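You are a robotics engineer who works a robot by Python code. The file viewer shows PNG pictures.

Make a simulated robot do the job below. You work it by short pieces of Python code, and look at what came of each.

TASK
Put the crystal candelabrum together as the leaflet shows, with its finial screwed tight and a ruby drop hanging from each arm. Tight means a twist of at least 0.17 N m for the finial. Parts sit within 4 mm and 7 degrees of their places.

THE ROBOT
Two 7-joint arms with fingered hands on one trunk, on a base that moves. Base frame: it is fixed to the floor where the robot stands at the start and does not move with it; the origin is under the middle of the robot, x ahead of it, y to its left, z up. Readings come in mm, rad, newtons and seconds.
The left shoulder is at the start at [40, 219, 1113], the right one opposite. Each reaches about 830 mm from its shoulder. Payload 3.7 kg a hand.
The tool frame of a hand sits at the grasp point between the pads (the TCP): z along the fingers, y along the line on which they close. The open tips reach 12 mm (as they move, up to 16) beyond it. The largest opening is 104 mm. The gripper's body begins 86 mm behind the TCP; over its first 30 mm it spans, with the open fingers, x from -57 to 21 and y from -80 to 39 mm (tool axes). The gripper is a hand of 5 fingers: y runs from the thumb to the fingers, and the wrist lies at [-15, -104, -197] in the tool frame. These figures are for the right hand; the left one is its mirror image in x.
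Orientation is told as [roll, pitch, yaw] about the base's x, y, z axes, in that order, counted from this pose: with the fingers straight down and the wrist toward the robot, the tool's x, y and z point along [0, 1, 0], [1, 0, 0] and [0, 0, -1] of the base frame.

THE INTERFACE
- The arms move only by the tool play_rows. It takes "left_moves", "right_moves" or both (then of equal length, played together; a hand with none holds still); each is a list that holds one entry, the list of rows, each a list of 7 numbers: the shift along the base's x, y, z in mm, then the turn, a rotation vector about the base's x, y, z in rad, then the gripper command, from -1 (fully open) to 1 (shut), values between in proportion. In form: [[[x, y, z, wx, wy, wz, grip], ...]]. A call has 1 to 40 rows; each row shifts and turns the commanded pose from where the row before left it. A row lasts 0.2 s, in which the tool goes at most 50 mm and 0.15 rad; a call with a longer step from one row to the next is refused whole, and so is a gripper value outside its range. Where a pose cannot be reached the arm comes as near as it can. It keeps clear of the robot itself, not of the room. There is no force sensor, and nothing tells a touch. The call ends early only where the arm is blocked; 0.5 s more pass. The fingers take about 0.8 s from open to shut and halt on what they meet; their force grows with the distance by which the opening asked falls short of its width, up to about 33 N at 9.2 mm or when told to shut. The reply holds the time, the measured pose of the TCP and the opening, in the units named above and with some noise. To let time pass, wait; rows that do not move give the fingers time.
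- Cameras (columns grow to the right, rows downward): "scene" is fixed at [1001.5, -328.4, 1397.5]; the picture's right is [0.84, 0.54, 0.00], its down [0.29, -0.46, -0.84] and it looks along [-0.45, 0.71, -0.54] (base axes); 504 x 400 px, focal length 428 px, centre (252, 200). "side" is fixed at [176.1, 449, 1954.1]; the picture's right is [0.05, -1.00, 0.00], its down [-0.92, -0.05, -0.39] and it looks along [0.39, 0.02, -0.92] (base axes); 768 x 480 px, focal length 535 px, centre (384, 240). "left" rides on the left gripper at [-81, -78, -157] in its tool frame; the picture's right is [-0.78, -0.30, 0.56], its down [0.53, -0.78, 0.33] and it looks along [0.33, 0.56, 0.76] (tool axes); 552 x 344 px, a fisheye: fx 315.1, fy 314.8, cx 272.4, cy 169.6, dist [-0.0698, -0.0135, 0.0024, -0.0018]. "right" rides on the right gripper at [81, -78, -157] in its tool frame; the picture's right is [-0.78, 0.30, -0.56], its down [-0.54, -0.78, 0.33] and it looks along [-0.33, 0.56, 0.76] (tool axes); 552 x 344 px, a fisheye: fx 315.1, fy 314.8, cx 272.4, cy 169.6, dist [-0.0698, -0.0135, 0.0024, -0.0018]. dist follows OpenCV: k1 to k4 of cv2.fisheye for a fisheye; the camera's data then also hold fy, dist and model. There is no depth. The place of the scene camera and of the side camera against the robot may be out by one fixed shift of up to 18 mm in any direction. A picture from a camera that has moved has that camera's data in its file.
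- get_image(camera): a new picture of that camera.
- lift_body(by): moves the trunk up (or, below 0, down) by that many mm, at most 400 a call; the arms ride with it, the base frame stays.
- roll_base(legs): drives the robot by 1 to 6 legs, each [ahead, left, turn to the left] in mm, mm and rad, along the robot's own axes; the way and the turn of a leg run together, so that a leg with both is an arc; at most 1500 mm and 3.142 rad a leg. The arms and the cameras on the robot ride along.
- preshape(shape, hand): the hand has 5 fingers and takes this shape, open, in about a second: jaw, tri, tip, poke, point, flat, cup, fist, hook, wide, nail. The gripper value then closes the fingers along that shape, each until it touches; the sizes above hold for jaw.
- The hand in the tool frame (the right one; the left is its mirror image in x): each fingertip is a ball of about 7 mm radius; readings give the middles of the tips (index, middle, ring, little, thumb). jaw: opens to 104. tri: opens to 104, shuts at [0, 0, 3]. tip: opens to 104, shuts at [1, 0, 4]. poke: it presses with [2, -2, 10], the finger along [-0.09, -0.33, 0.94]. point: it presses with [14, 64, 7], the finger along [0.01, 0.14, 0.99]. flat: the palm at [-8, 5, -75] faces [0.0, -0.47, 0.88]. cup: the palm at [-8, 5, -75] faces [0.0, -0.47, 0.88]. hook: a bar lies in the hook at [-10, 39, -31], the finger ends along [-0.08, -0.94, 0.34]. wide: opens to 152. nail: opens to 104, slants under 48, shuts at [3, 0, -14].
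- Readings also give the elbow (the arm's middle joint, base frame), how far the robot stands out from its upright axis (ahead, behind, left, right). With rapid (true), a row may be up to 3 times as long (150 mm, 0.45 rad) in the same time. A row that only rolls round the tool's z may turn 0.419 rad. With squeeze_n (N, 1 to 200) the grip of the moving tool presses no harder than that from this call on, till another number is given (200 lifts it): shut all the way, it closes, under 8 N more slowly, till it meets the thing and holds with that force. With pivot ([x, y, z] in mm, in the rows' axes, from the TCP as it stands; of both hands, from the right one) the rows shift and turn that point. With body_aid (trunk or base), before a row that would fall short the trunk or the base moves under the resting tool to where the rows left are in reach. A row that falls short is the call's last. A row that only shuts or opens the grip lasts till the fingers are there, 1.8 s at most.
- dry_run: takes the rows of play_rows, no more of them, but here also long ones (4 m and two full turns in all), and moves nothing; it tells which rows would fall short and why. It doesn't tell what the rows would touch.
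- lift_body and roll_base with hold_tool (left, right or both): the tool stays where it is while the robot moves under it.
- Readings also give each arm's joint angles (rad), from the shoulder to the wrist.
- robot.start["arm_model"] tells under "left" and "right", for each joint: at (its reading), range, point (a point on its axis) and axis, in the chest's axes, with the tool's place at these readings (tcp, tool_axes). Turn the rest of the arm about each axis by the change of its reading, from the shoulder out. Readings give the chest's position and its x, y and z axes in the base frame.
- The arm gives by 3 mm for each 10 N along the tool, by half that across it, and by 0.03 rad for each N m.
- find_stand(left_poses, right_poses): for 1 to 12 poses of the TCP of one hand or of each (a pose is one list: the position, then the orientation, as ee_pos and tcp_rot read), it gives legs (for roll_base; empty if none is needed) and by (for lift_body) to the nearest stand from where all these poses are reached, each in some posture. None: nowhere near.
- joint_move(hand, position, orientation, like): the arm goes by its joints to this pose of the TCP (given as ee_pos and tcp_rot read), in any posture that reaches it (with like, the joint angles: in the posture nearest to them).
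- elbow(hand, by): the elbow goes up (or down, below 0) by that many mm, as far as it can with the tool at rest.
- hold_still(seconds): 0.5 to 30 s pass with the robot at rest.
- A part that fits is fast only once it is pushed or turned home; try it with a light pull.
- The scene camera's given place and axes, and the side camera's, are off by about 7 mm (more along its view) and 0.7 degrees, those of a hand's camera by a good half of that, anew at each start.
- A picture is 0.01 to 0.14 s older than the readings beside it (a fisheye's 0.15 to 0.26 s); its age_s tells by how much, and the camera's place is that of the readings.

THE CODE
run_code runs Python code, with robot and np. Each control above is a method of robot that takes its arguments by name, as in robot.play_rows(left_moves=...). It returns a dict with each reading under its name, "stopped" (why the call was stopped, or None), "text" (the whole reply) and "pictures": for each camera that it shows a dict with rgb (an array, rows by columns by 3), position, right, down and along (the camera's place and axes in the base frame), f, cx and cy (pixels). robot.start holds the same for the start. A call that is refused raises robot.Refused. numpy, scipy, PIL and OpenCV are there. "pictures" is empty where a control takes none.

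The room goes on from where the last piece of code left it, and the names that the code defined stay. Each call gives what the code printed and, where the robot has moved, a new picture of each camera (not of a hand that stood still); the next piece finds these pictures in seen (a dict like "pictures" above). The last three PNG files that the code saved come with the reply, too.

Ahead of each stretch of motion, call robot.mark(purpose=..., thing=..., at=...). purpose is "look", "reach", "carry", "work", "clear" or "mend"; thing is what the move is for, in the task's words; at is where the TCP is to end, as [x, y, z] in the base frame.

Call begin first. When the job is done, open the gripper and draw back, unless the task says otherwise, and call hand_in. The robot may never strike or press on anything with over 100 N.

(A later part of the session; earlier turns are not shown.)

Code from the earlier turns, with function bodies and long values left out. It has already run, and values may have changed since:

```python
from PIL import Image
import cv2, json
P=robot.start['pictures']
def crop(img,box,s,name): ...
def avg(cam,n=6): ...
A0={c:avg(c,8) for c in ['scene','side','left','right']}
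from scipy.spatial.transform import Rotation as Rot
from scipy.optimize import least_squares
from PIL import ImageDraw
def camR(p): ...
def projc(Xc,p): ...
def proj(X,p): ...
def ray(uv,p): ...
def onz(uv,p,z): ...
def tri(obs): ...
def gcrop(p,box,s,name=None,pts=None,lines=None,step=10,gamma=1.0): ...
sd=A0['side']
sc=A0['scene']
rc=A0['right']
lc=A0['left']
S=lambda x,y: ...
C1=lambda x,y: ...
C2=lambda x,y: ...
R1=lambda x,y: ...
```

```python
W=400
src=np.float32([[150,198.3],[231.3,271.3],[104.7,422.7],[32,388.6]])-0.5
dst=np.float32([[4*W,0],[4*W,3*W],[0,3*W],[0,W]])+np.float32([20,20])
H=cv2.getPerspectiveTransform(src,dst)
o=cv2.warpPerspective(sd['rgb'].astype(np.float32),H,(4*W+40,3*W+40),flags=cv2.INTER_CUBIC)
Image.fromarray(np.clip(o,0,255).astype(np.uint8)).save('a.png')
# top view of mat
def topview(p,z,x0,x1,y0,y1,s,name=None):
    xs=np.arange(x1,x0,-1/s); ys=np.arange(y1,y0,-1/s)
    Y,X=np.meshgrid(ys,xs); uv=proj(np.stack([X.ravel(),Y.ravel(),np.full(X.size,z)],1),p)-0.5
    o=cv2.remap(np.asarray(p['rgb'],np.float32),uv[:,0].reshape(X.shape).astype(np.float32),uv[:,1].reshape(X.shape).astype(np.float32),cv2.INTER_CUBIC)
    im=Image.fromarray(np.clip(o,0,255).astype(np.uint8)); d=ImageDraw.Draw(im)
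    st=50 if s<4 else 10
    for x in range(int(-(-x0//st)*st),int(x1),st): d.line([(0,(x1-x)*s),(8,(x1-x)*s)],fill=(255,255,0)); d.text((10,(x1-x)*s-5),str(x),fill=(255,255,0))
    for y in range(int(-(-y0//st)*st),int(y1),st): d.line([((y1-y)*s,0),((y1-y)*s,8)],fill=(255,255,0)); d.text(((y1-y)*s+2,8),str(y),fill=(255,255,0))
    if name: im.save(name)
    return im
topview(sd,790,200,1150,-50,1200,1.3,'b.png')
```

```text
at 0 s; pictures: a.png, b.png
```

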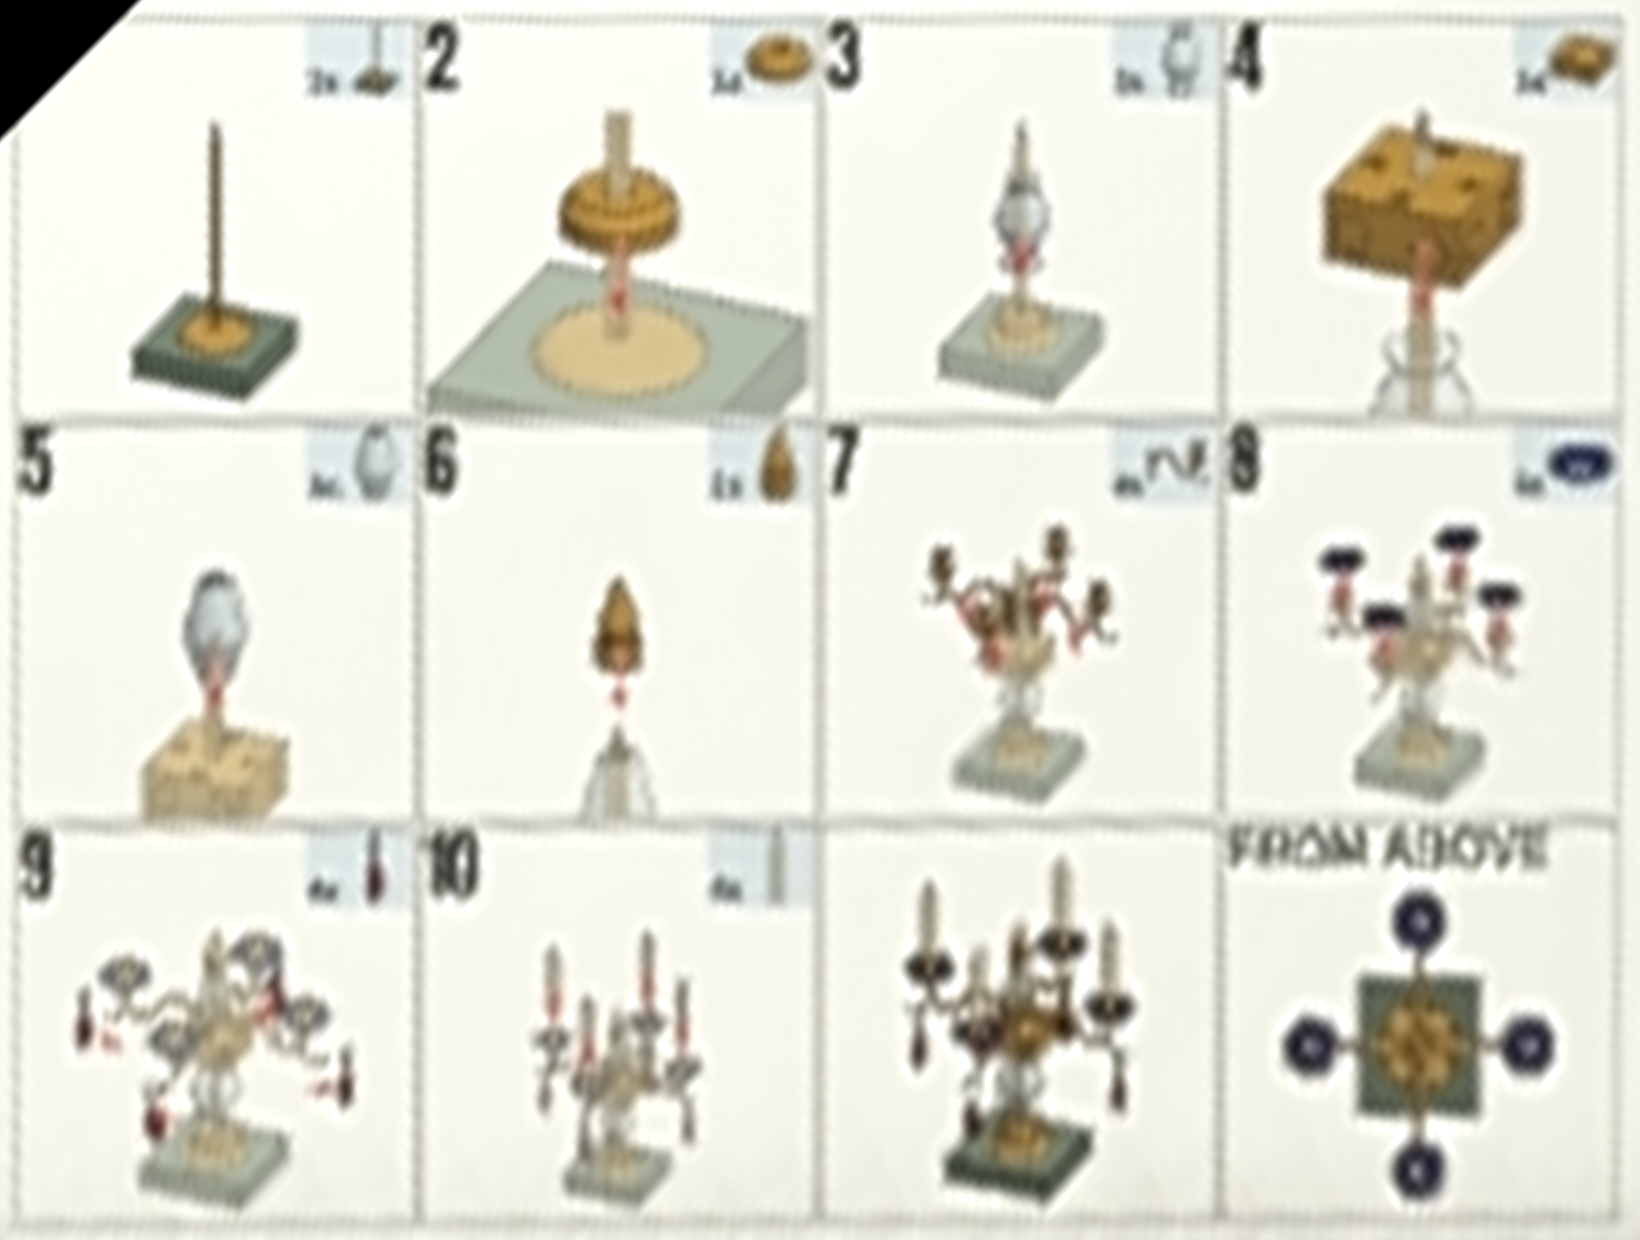

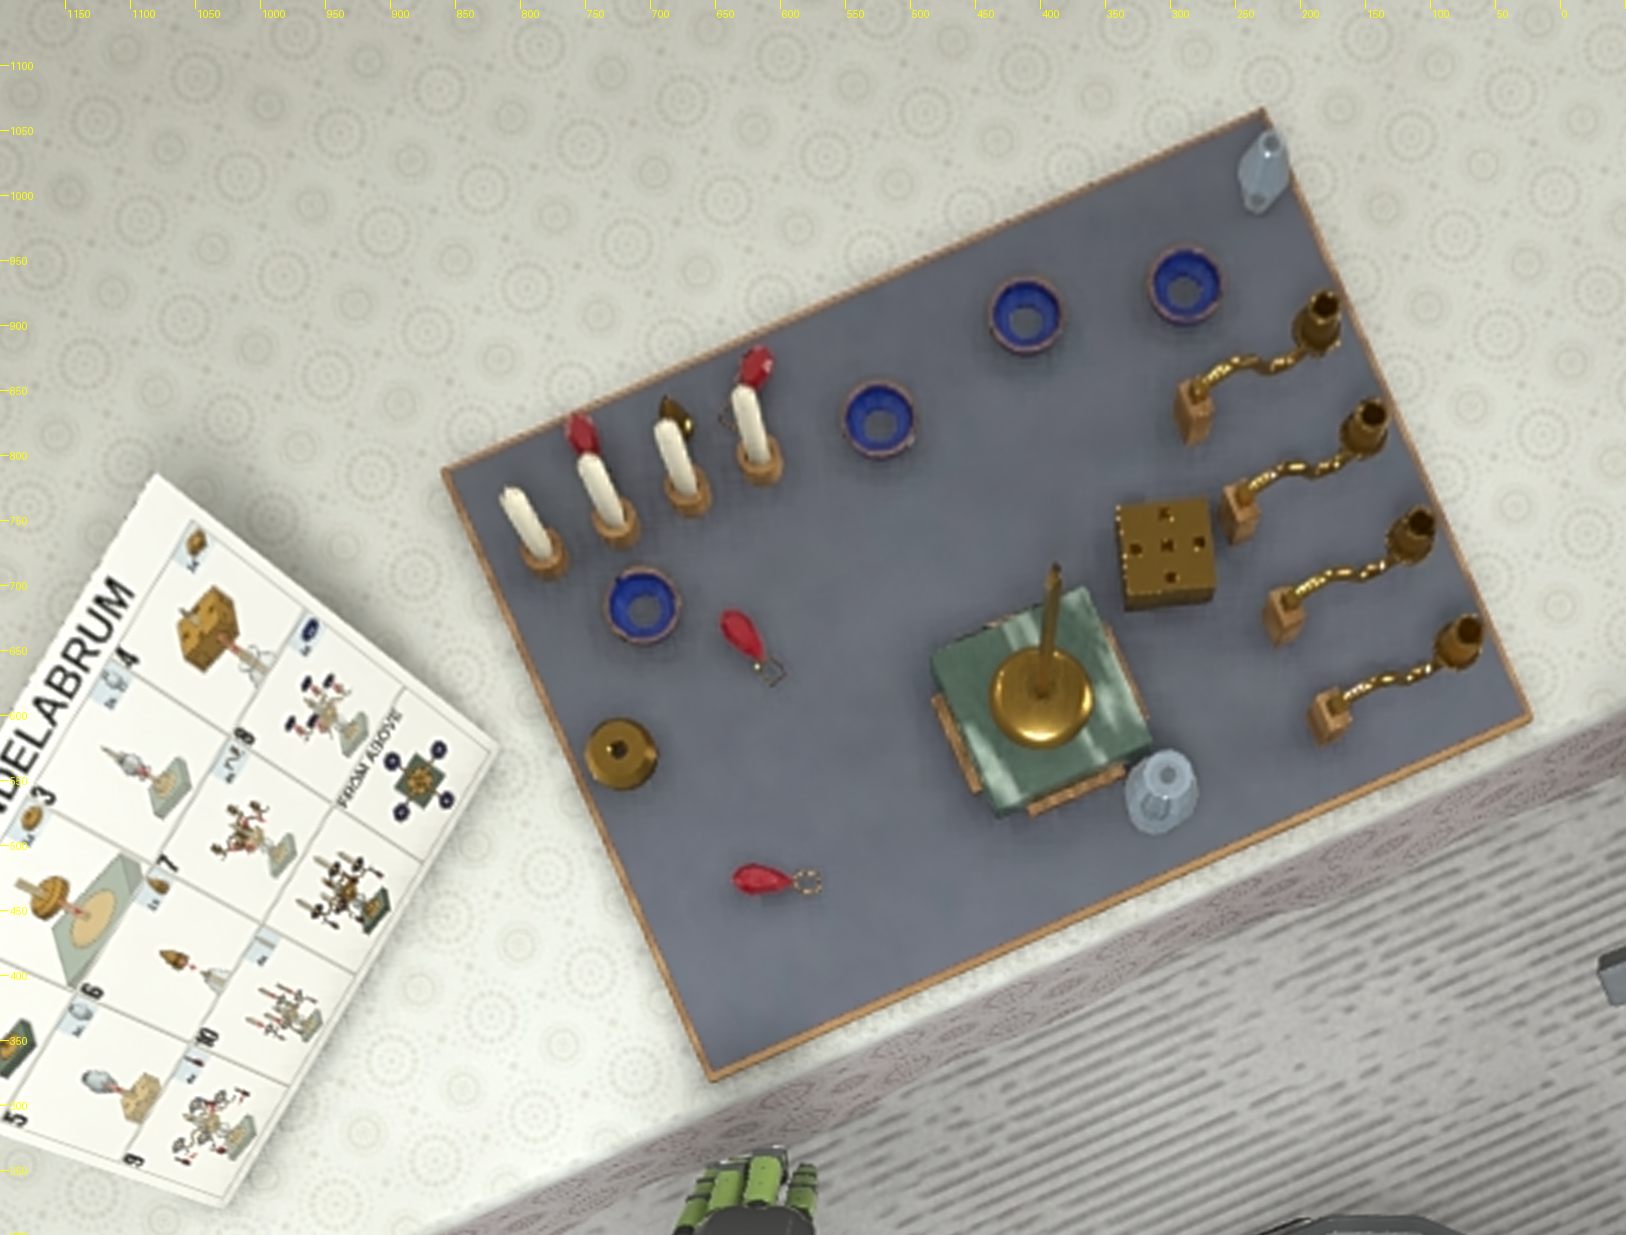

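```python
gcrop(sc,(0,0,260,400),4,'a.png',gamma=0.7,step=20)
gcrop(sd,(440,260,768,480),4.5,'b.png',gamma=0.7,step=20)
gcrop(rc,(0,0,552,344),3,'c.png',gamma=0.7,step=20)
for i in range(4):
    r=robot.get_image(camera='right'); p=r['pictures']['right']; print(list(r.keys()),p['position'],p['along']*1000,p['right']*1000)
r=robot.dry_run(right_moves=[[[10,0,0,0,0,0,-1]]]); print(r)
```

```text
['stopped', 'text', 'taken', 'pictures'] [ 345.   130.4 1207.4] [ 555.7 -335.4 -760.7] [ 296.8 -774.7  558.4]
['stopped', 'text', 'taken', 'pictures'] [ 345.   130.4 1207.4] [ 555.7 -335.4 -760.7] [ 296.8 -774.7  558.4]
['stopped', 'text', 'taken', 'pictures'] [ 345.   130.4 1207.4] [ 555.7 -335.4 -760.7] [ 296.8 -774.7  558.4]
['stopped', 'text', 'taken', 'pictures'] [ 345.   130.4 1207.4] [ 555.7 -335.4 -760.7] [ 296.8 -774.7  558.4]
{'stopped': None, 'text': 'every row is in reach\nright fingertips at the last pose, as now bent (base frame): [[490.0, 54.0, 1045.0], [491.0, 37.0, 1044.0], [491.0, 20.0, 1048.0], [489.0, 5.0, 1067.0], [373.0, 48.0, 1046.0]]', 'every row is in reach': '', 'right fingertips at the last pose, as now bent (base frame)': [[490.0, 54.0, 1045.0], [491.0, 37.0, 1044.0], [491.0, 20.0, 1048.0], [489.0, 5.0, 1067.0], [373.0, 48.0, 1046.0]], 'pictures': {}}
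at 0 s; pictures: scene, side, a.png, b.png, c.png
```

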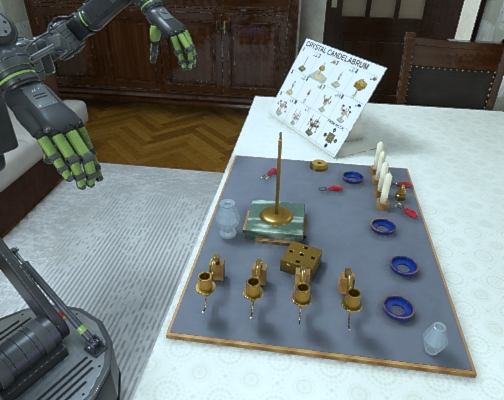

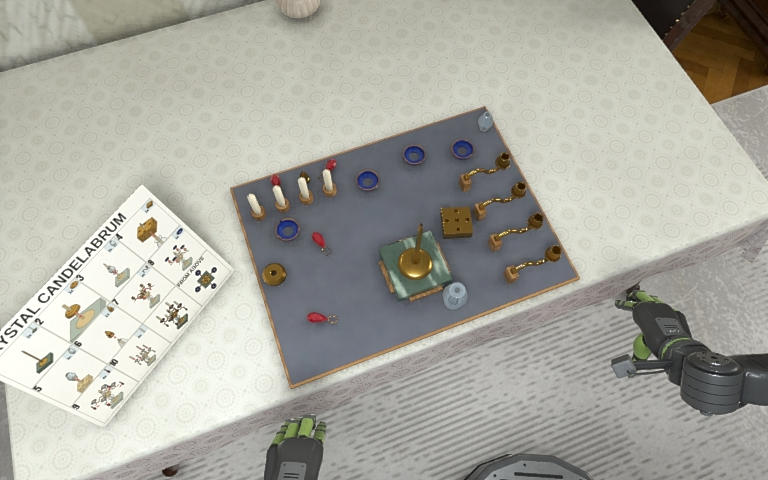

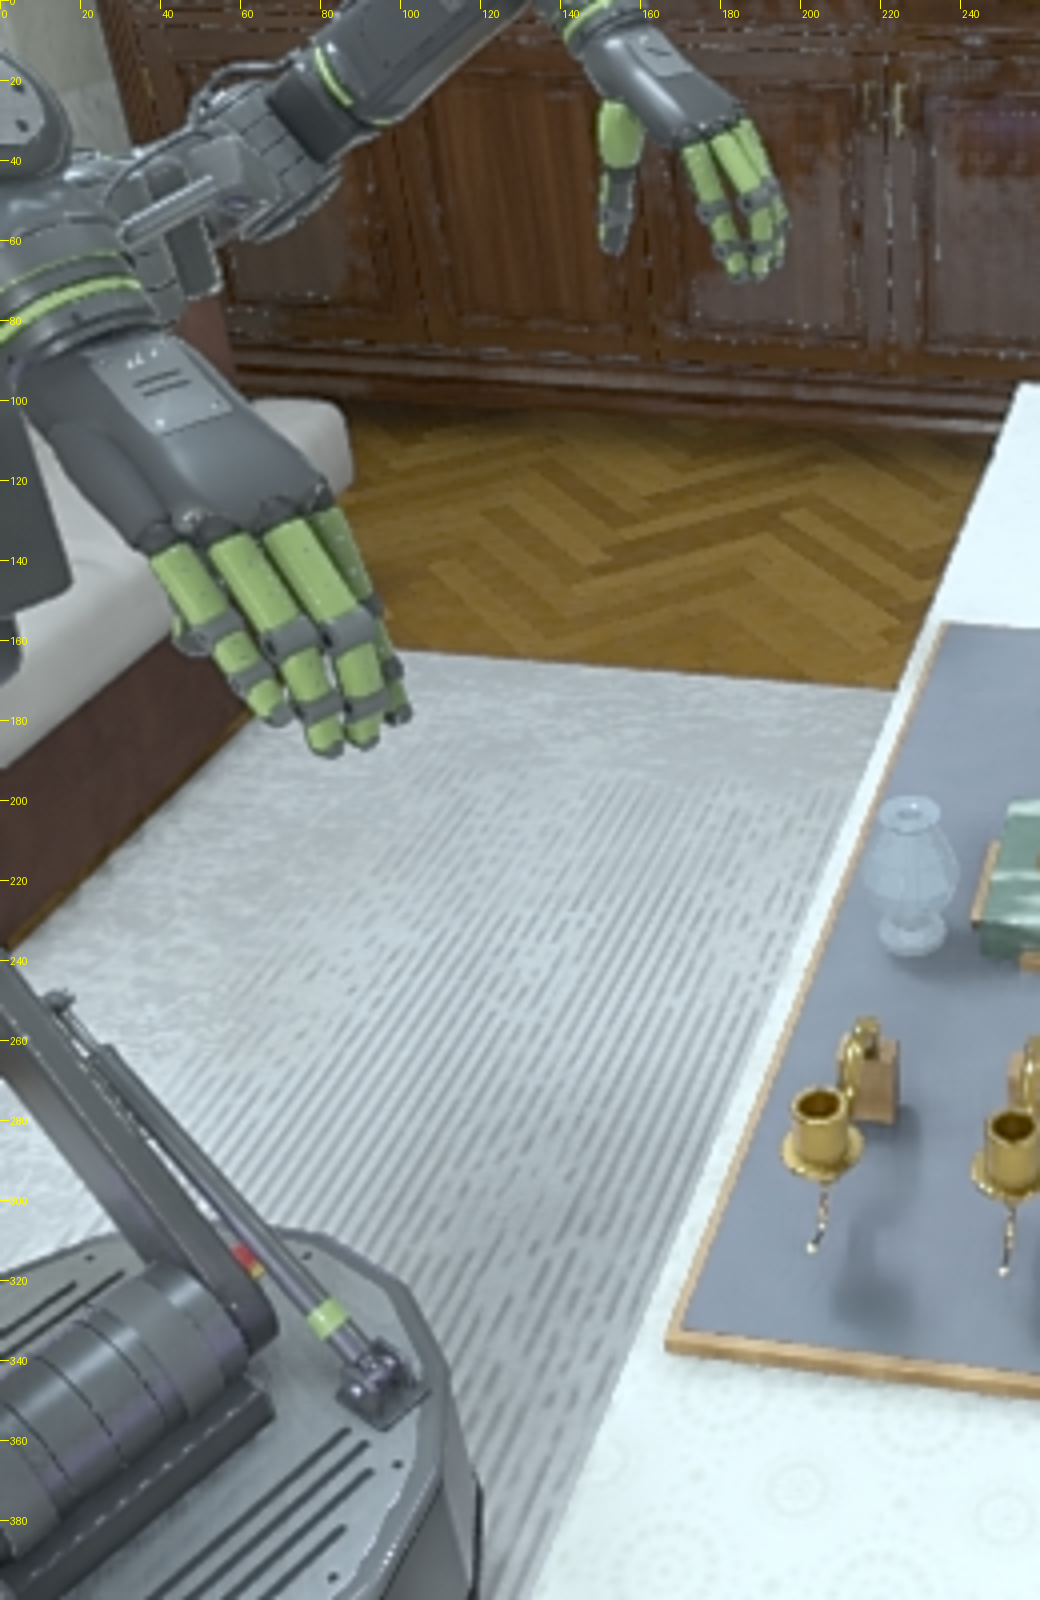

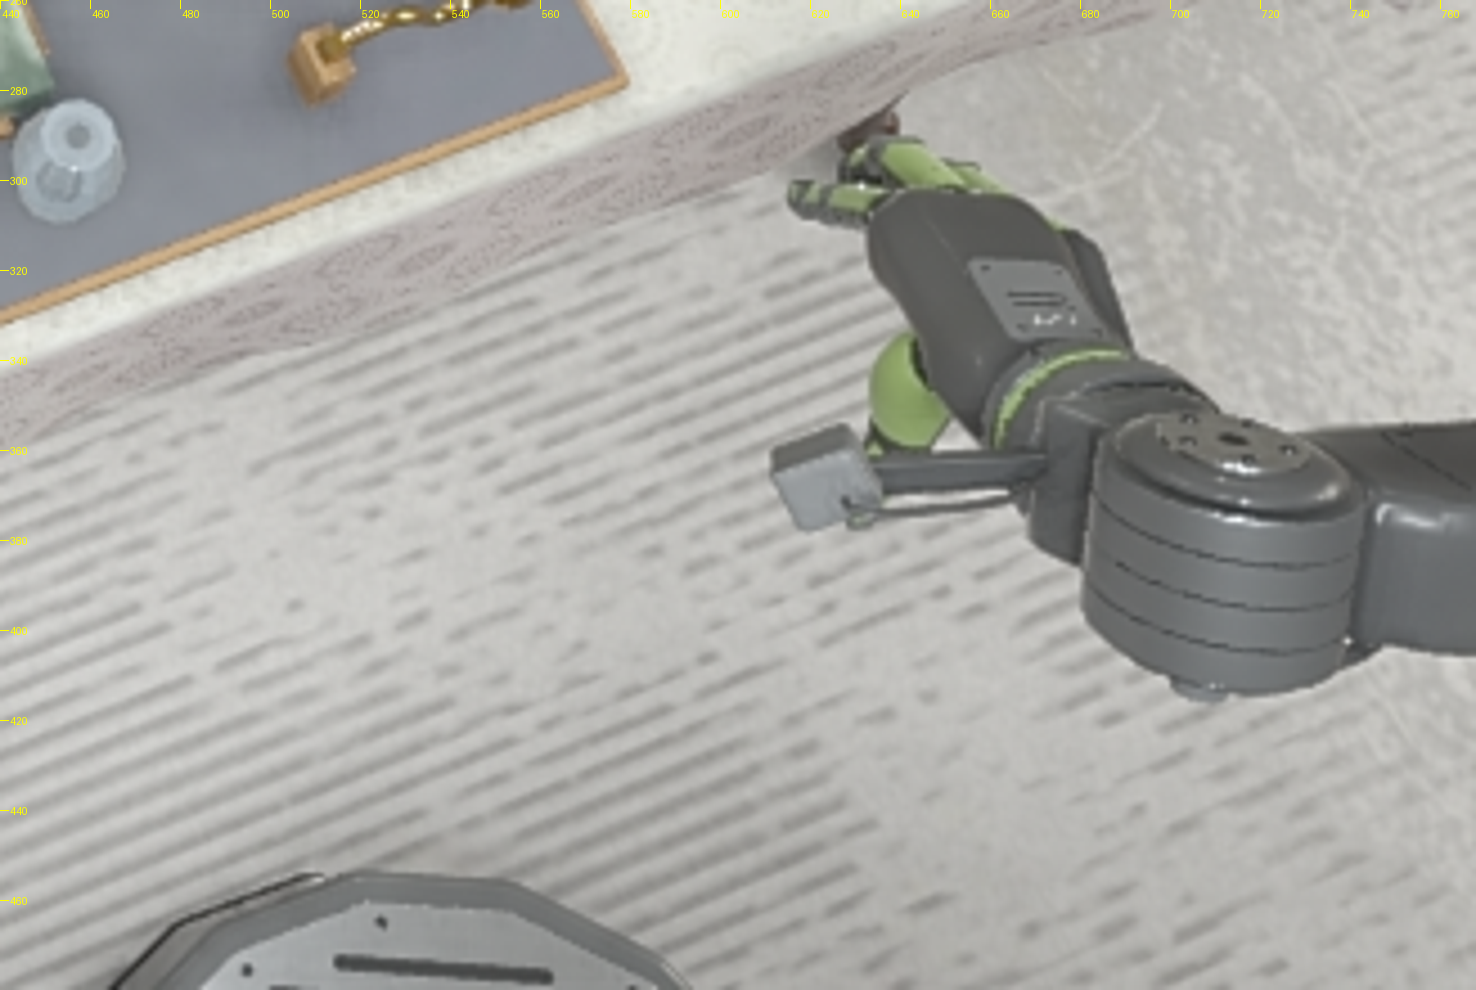

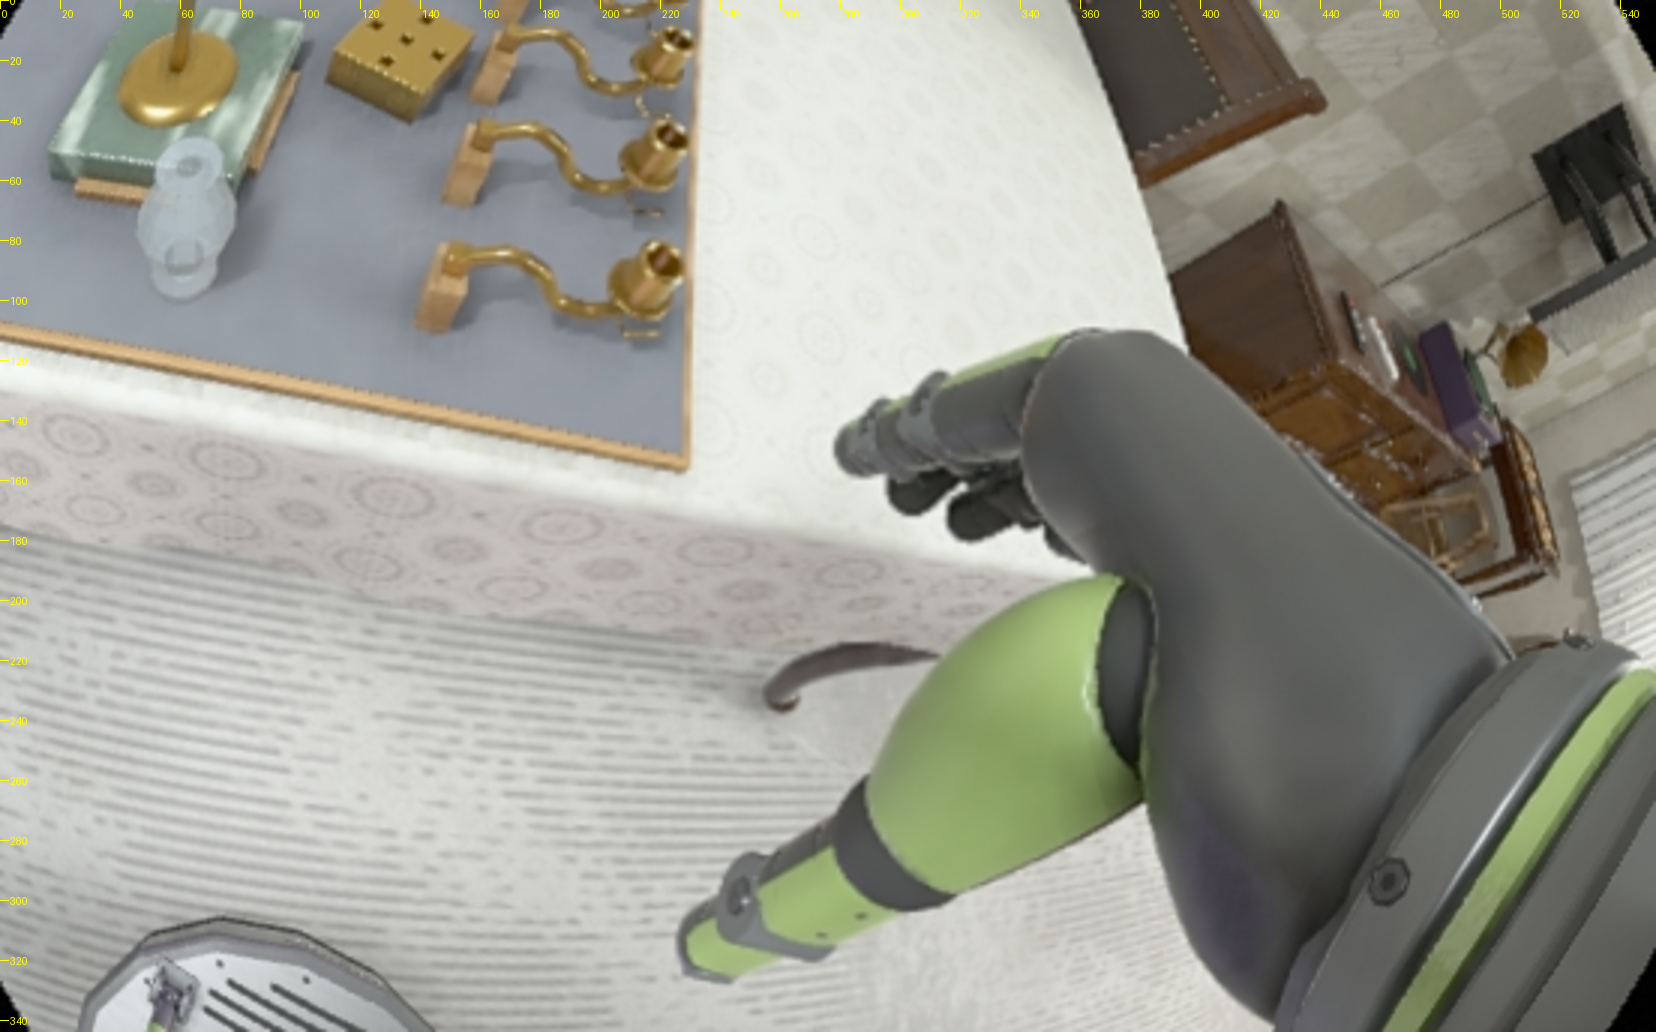

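```python
gcrop(sd,(370,140,590,320),7,'a.png',gamma=0.85)
gcrop(sd,(225,145,400,340),7,'b.png',gamma=0.85)
gcrop(sc,(300,135,430,245),11,'c.png',gamma=0.85)
```

```text
at 0 s; pictures: a.png, b.png, c.png
```

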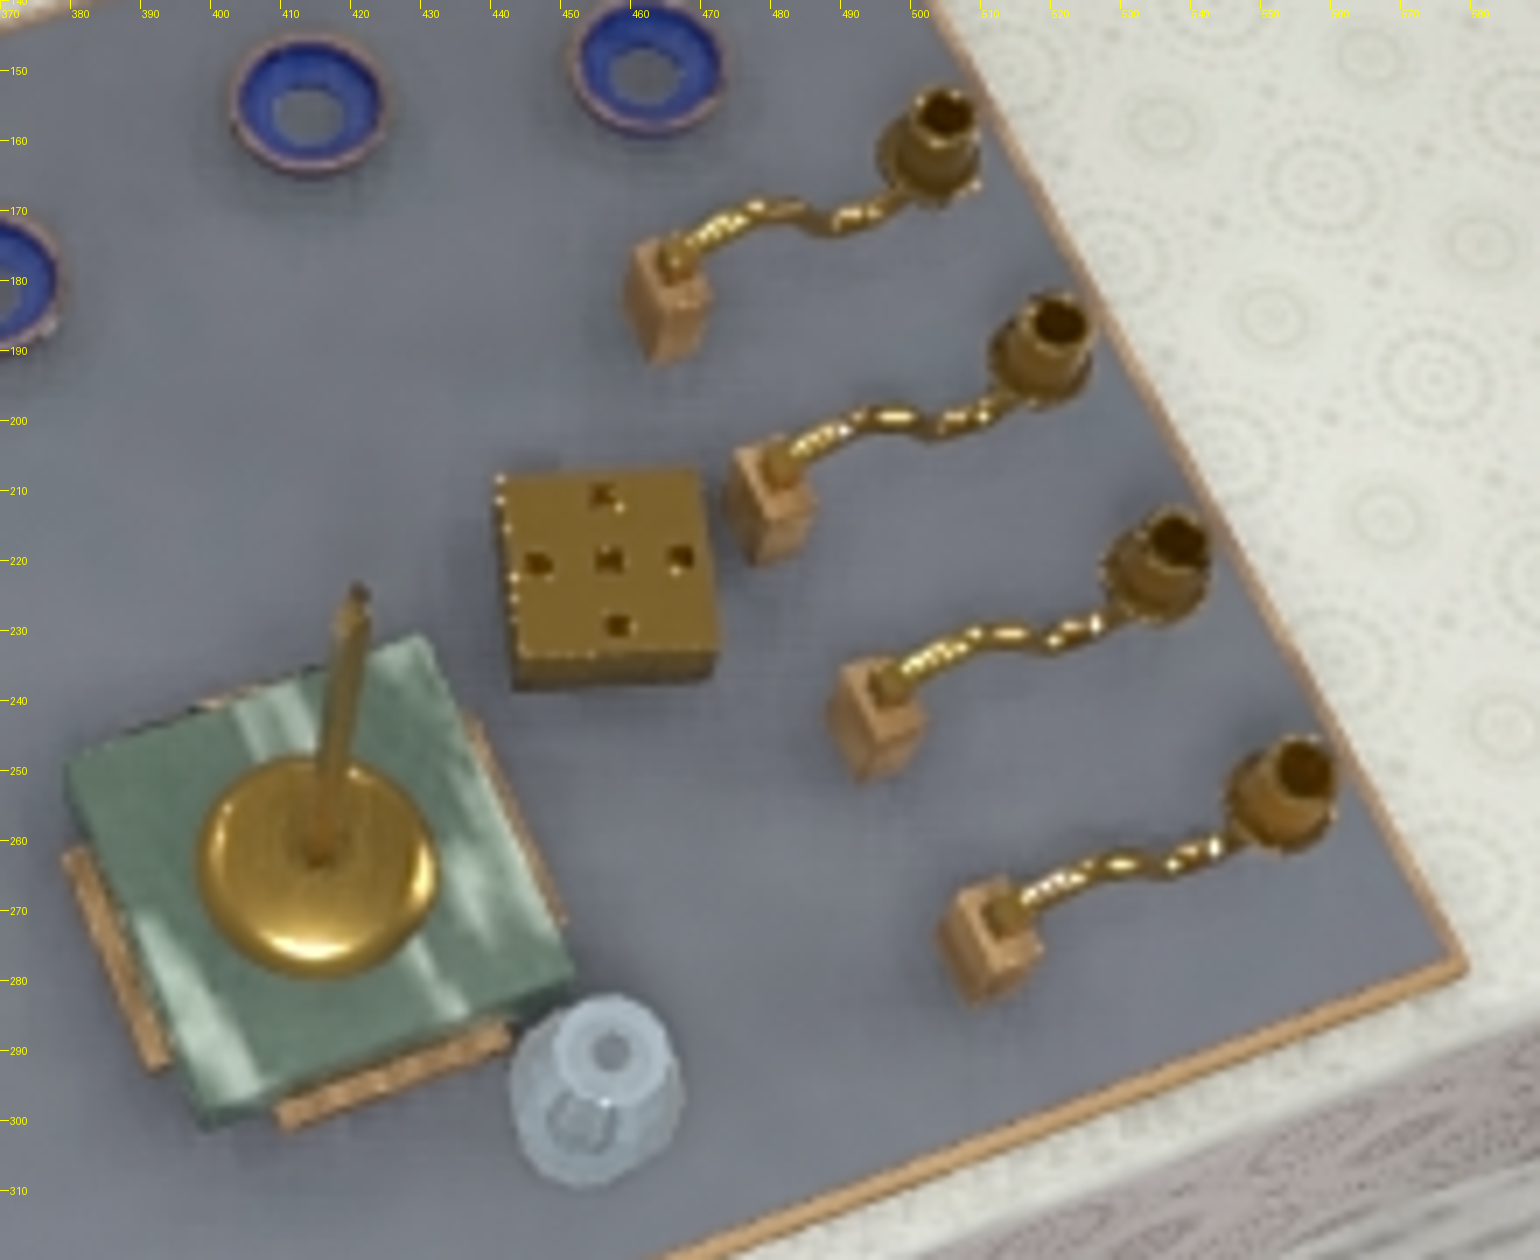

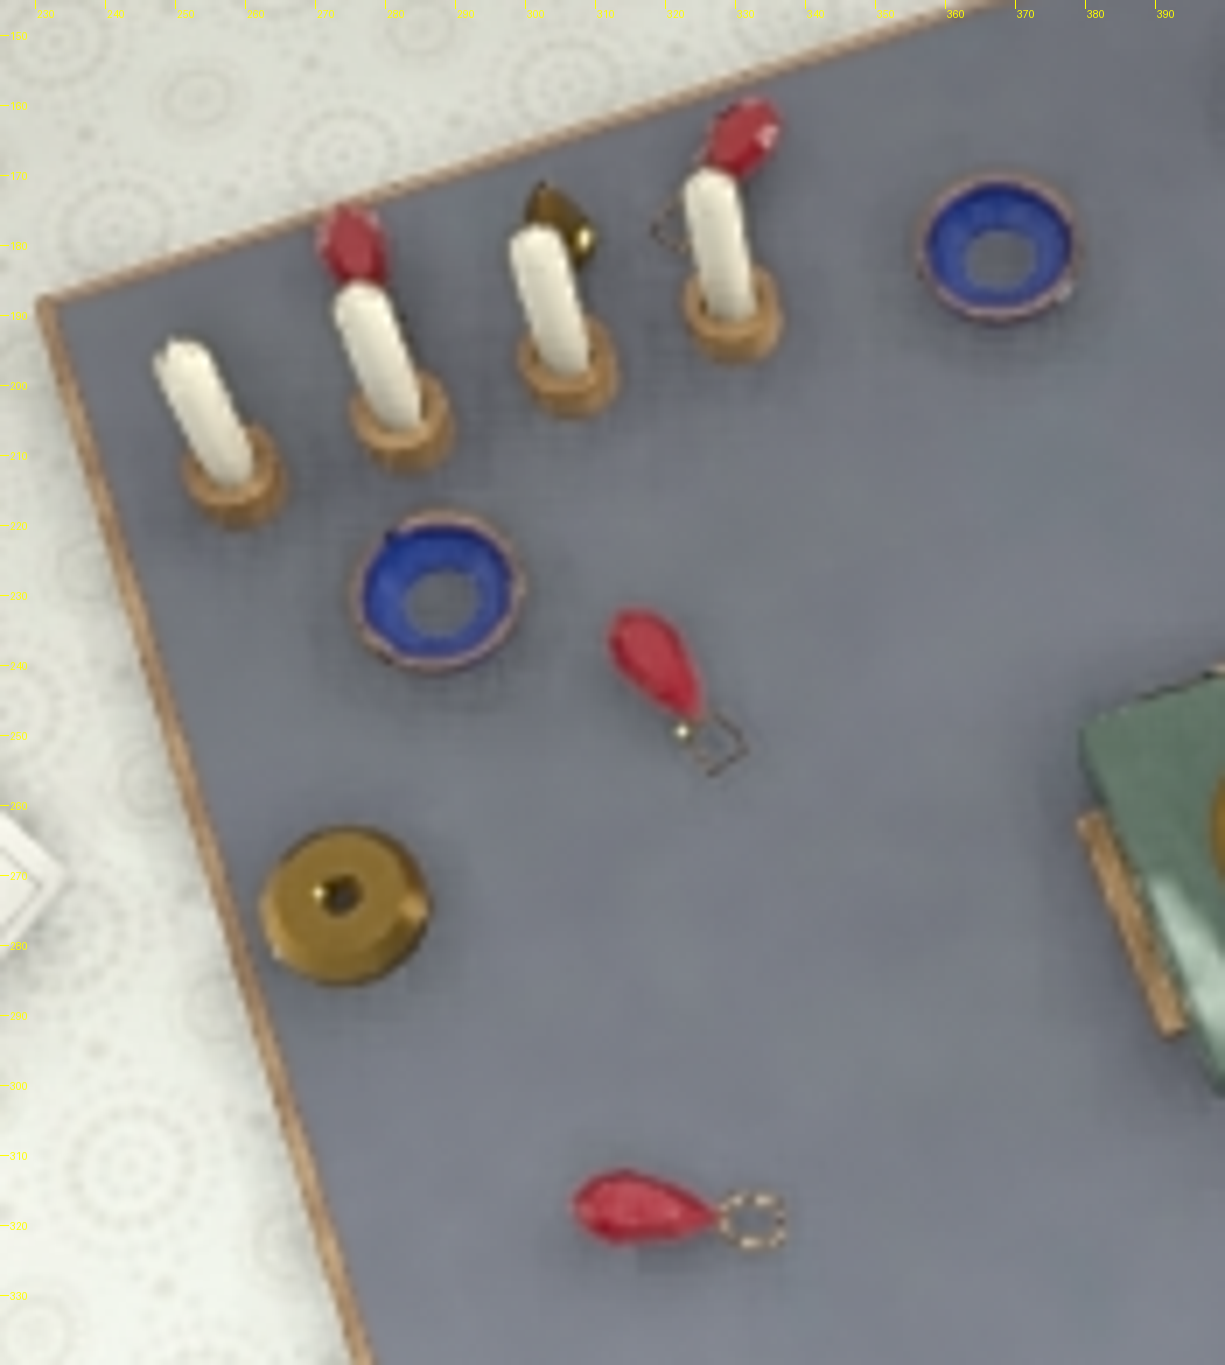

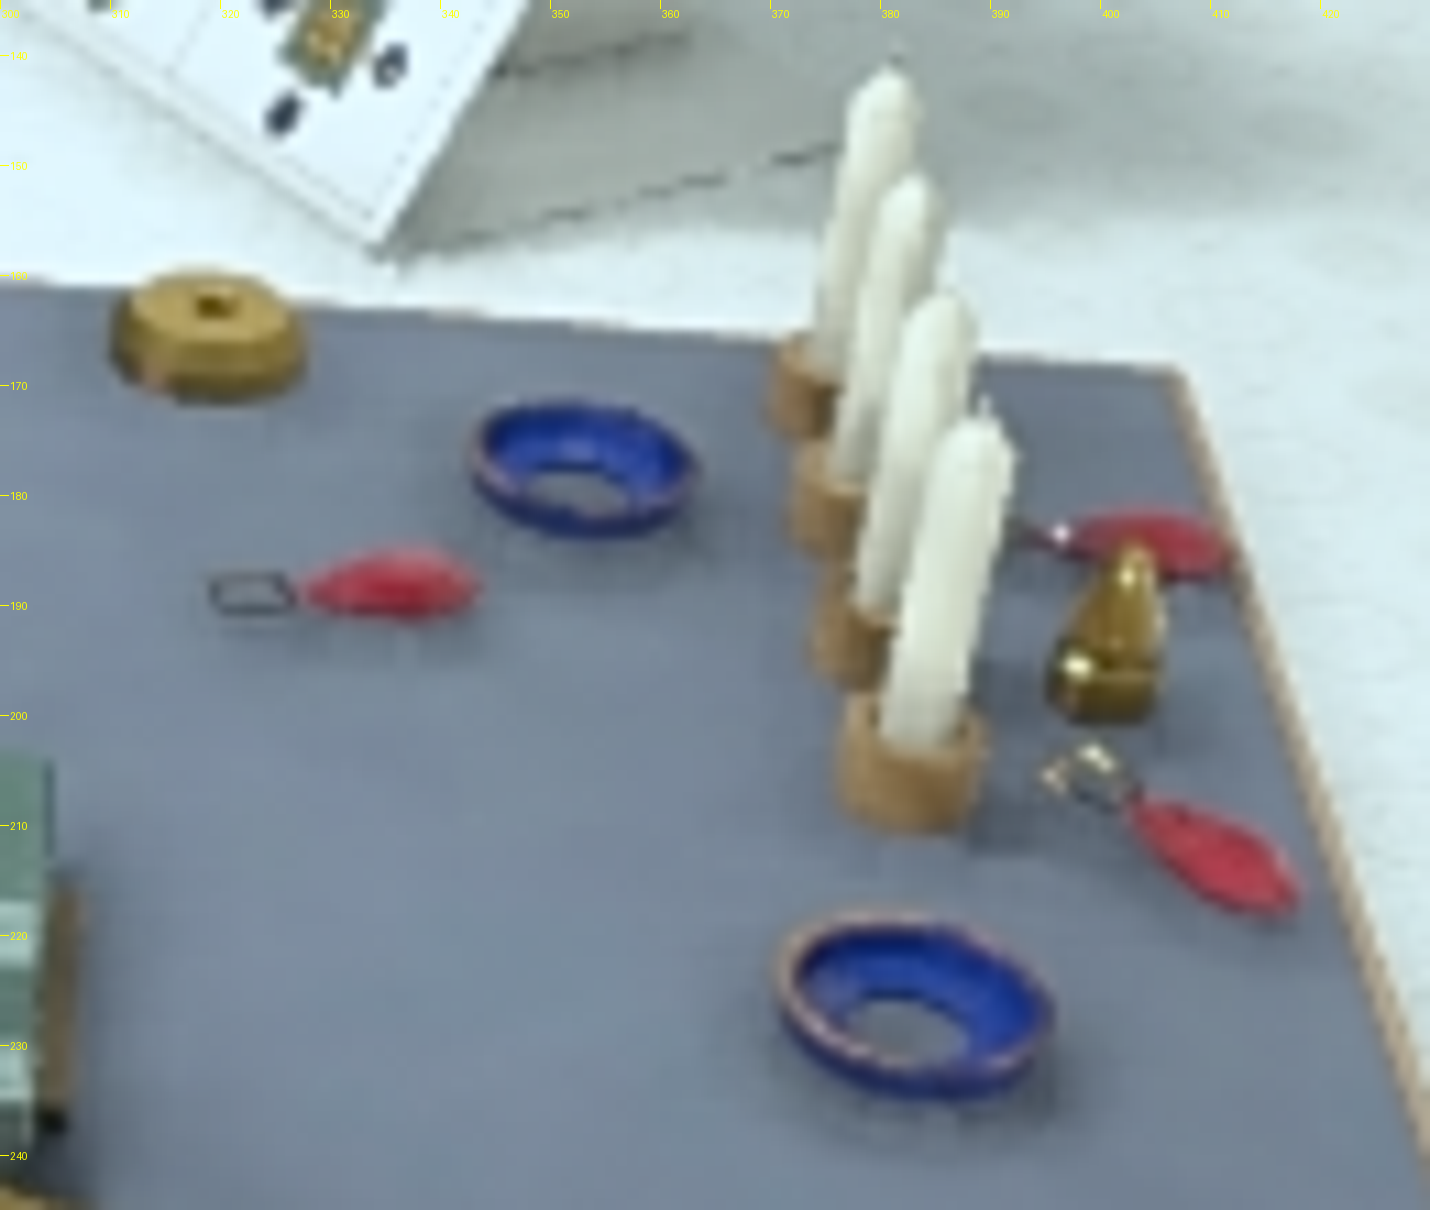

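```python
R0=np.array([[0,1,0],[1,0,0],[0,0,-1.]]).T
def rpy2R(r): return Rot.from_euler('xyz',r).as_matrix()@R0
def R2rpy(R): return Rot.from_matrix(R@R0.T).as_euler('xyz')
CAL={c:np.zeros(6) for c in ['scene','side','left','right']}
VIEWS={}; OBS=[]; DV={}
def corr(p,c,dv=None):
    q=dict(p); R=camR(p); 
    U,_,Vt=np.linalg.svd(R); R=U@Vt
    c=c if dv is None else c+dv
    q['position']=p['position']+R@c[:3]; R=R@Rot.from_rotvec(c[3:6]).as_matrix()
    q['right'],q['down'],q['along']=R.T; return q
def V(name):
    cam,p=VIEWS[name]; return corr(p,CAL[cam],DV.get(name))
for c in CAL: VIEWS[c+'0']=(c,A0[c])
def ob(view,box,s,sig=0.5,**kw):
    for n,(x,y) in kw.items():
        OBS[:]=[o for o in OBS if not(o[0]==view and o[1]==n)]
        OBS.append((view,n,np.array([box[0]+x/s,box[1]+y/s]),sig))
ob('side0',(370,140),7,rodtop=(359,592),hubc=(608,560),hubF=(602,494),hubN=(618,626),hubL=(538,563),hubR=(680,556),
   cup1=(1305,768),cup2=(1180,540),cup3=(1061,320),cup4=(948,112),vasetop=(612,1050),matFR=(1469,965),
   mBR=(424,633),mFR=(578,972),mFL=(203,1110),mBL=(63,762),dish2=(309,104),dish1=(650,65),rodfoot=(319,852))
ob('side0',(225,145),7,collar=(340,895),dish4=(440,590),dish3=(999,247),matBL=(37,298),fintop=(543,186),ring2=(716,744),ring1=(753,1220))
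ob('side0',(220,90),4,matBR=(1062,66),matFL=(286,1190),crtop=(1070,100))
ob('scene0',(160,120),7,rodtop=(845,90),hubc=(992,941),hubF=(1071,964),hubN=(918,917),hubL=(1020,895),hubR=(964,990),
   cup1=(313,1092),cup2=(653,1130),cup3=(1001,1169),vasetop=(472,583),matFR=(45,1500),matFL=(530,248),mFL=(648,560),mBL=(1016,582),mFR=(596,768),mBR=(1003,793),rodfoot=(817,652),ring1=(733,400))
ob('scene0',(300,130),6,cup4=(327,972),dish2=(626,810),dish1=(592,1060),matBR=(1058,1465),crtop=(838,1178))
ob('scene0',(300,135),11,collar=(213,304),dish4=(584,457),dish3=(915,995),matBL=(1186,370),fintop=(1137,545),ring2=(252,594))
ob('right0',(0,0),6,hubc=(814,78),hubF=(853,39),hubN=(774,121),hubL=(752,49),hubR=(877,109),cup1=(1328,521),cup2=(1340,271),cup3=(1355,80),vasetop=(377,333),matFR=(1380,930),mFL=(97,298),mBR=(610,45),rodfoot=(353,133))
ob('left0',(170,0),6,sig=0.7,matFL=(768,1270),matBL=(60,638),dish4=(330,553),dish3=(572,121),ring1=(773,722),ring2=(555,474),mBL=(785,238),rodfoot=(990,122))
KNOWN=[]  # (view, world point, uv, sigma)
st=robot.start
def tipw(r,h,t): return np.array(r[h+'_ee_pos'])+rpy2R(r[h+'_tcp_rot'])@np.array(t,float)
for h in ['left','right']:
    m=-1 if h=='left' else 1
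    for t in ([6*m,59,3],[-11*m,59,4],[-28*m,60,0],[0,-60,2]):
        print(h,t,[ (c,proj(tipw(st,h,t),A0[c])) for c in [h,'scene','side']])
CONS=[('samez',['matFR','matFL','matBR','matBL']),('samez',['cup1','cup2','cup3','cup4']),('samez',['mBR','mFR','mFL','mBL']),('samez',['dish1','dish2','dish3','dish4']),('samez',['hubc','hubF','hubN','hubL','hubR']),('vert',['rodtop','rodfoot'])]
PTS={}
def BA(verbose=True,vsig=(0.4,0.001)):
    names=sorted({o[1] for o in OBS if sum(q[1]==o[1] for q in OBS)>=2})
    for n in names:
        if n not in PTS: PTS[n]=tri([(o[2],V(o[0])) for o in OBS if o[1]==n])[0]
    cams=list(CAL); hv=sorted({o[0] for o in OBS if VIEWS[o[0]][0] in('left','right')}); vs=sorted({o[0] for o in OBS}|{k[0] for k in KNOWN})
    idx={n:i for i,n in enumerate(names)}
    byv={v:[o for o in OBS if o[0]==v and o[1] in idx] for v in vs}
    def unpack(x):
        return {c:x[6*i:6*i+6] for i,c in enumerate(cams)},{v:x[24+6*i:30+6*i] for i,v in enumerate(hv)},x[24+6*len(hv):].reshape(-1,3)
    def f(x):
        C,D,X=unpack(x); r=[]
        for v in vs:
            q=corr(VIEWS[v][1],C[VIEWS[v][0]],D.get(v)); os_=byv[v]
            if os_: r.append(((proj(X[[idx[o[1]] for o in os_]],q)-np.array([o[2] for o in os_]))/np.array([[o[3]] for o in os_])).ravel())
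            for k in KNOWN:
                if k[0]==v: r.append((proj(k[1],q)-k[2])/k[3])
        for c in cams: r.append(C[c]/(np.array([10,10,12,.008,.008,.008]) if c in('scene','side') else np.array([2.5,2.5,3,.005,.005,.005])))
        for v in hv: r.append(D[v]/np.array([vsig[0]]*3+[vsig[1]]*3))
        for t,ns in CONS:
            Y=X[[idx[n] for n in ns if n in idx]]
            if len(Y)<2: continue
            if t=='samez': r.append((Y[:,2]-Y[:,2].mean())/0.3)
            if t=='vert': r.append((Y[:,:2]-Y[:,:2].mean(0)).ravel()/0.2)
        return np.concatenate(r)
    x0=np.concatenate([CAL[c] for c in cams]+[DV.get(v,np.zeros(6)) for v in hv]+[PTS[n] for n in names])
    s=least_squares(f,x0,loss='soft_l1',f_scale=1.5,x_scale='jac',max_nfev=40)
    C,D,X=unpack(s.x); CAL.update(C); DV.update(D)
    cov=np.linalg.inv(s.jac.T@s.jac); sg=np.sqrt(np.diag(cov)); SC,SD,SX=unpack(sg)
    for n in names: PTS[n]=X[idx[n]]
    if verbose:
        print('rms',np.sqrt(np.mean(s.fun**2)))
        for c in cams: print(c,C[c][:3],np.degrees(C[c][3:]),'+-',SC[c][:3],np.degrees(SC[c][3:]))
        for o in OBS:
            if o[1] in idx:
                e=proj(PTS[o[1]],V(o[0]))-o[2]
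                if np.linalg.norm(e)>2.5*o[3]: print('  big',o[0],o[1],e)
        for k in KNOWN: print('  known',k[0],proj(k[1],V(k[0]))-k[2])
    return {n:SX[idx[n]] for n in names}
sg=BA()
for n in PTS: print(n,PTS[n],sg[n])
```

```text
left [-6, 59, 3] [('left', array([258.44, 152.79])), ('scene', array([190.63,  70.6 ])), ('side', array([319.73, 417.96]))]
left [11, 59, 4] [('left', array([241.59, 166.11])), ('scene', array([194.67,  69.45])), ('side', array([309.1, 417.4]))]
left [28, 60, 0] [('left', array([221.2 , 175.45])), ('scene', array([198.79,  66.53])), ('side', array([298.1 , 415.91]))]
left [0, -60, 2] [('left', array([307.75, 318.59])), ('scene', array([159.15,  63.12])), ('side', array([307.62, 501.37]))]
right [6, 59, 3] [('right', array([285.16, 154.12])), ('scene', array([109.09, 180.23])), ('side', array([615.8 , 293.21]))]
right [-11, 59, 4] [('right', array([302.01, 167.48])), ('scene', array([100.99, 185.27])), ('side', array([625.25, 293.86]))]
right [-28, 60, 0] [('right', array([322.42, 176.91])), ('scene', array([ 92.39, 187.94])), ('side', array([635.84, 293.13]))]
right [0, -60, 2] [('right', array([234.69, 320.02])), ('scene', array([ 59.19, 162.75])), ('side', array([627.84, 361.07]))]
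rms 0.4800689468032068
scene [13.79  3.26  5.61] [ 0.04  0.16 -0.6 ] +- [5.24 4.5  7.4 ] [0.13 0.22 0.16]
side [-3.76 -9.64  0.  ] [ 0.2  -0.14 -0.75] +- [4.93 4.8  5.97] [0.19 0.21 0.21]
left [-0.71 -1.08  0.99] [ 0.1  -0.16  0.1 ] +- [2.29 2.44 2.63] [0.23 0.22 0.22]
right [-0.08  2.95 -1.35] [-0.24 -0.11  0.05] +- [2.23 2.72 2.7 ] [0.24 0.23 0.19]
  big scene0 mBR [-0.55  1.66]
collar [579.49 728.56 805.46] [4.09 4.74 4.99]
crtop [1016.83  244.45  848.39] [6.75 3.56 4.51]
cup1 [648.56 103.87 878.13] [4.19 3.   4.11]
cup2 [725.55 139.36 878.07] [4.7  3.02 4.11]
cup3 [802.85 174.29 878.03] [5.22 3.09 4.12]
cup4 [880.43 209.98 878.16] [5.74 3.27 4.12]
dish1 [942.92 299.39 801.01] [6.21 3.38 4.7 ]
dish2 [918.25 421.59 800.97] [6.05 3.57 4.7 ]
dish3 [836.65 533.19 800.99] [5.52 3.81 4.7 ]
dish4 [691.5  711.78 801.02] [4.7  4.62 4.7 ]
fintop [831.93 689.87 833.5 ] [5.61 4.69 4.72]
hubF [758.39 316.39 819.74] [4.89 2.98 4.52]
hubL [731.28 337.35 819.71] [4.7  2.98 4.52]
hubN [710.63 310.39 819.74] [4.56 2.9  4.52]
hubR [737.48 289.54 819.73] [4.75 2.92 4.52]
hubc [734.29 313.52 819.73] [4.72 2.95 4.52]
mBL [650.02 492.33 817.23] [4.28 3.35 4.54]
mBR [704.38 376.1  817.31] [4.56 3.08 4.54]
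mFL [534.28 438.56 817.19] [3.51 3.15 4.54]
mFR [587.99 321.88 817.25] [3.85 2.83 4.54]
matBL [801.07 872.38 788.21] [5.64 5.92 4.76]
matBR [1089.36  237.92  788.2 ] [7.34 3.75 4.76]
matFL [330.59 656.7  788.21] [2.91 4.05 4.76]
matFR [620.44  24.7  788.26] [4.13 3.41 4.75]
ring1 [482.6  583.71 795.54] [3.45 3.63 4.85]
ring2 [644.93 613.52 795.5 ] [4.34 3.97 4.84]
rodfoot [619.56 407.64 826.11] [3.94 2.94 4.5 ]
rodtop [ 619.55  407.63 1027.7 ] [3.94 2.94 3.46]
vasetop [543.59 317.73 873.85] [3.47 2.67 4.21]
at 0 s; pictures: none, as the robot has not moved
```

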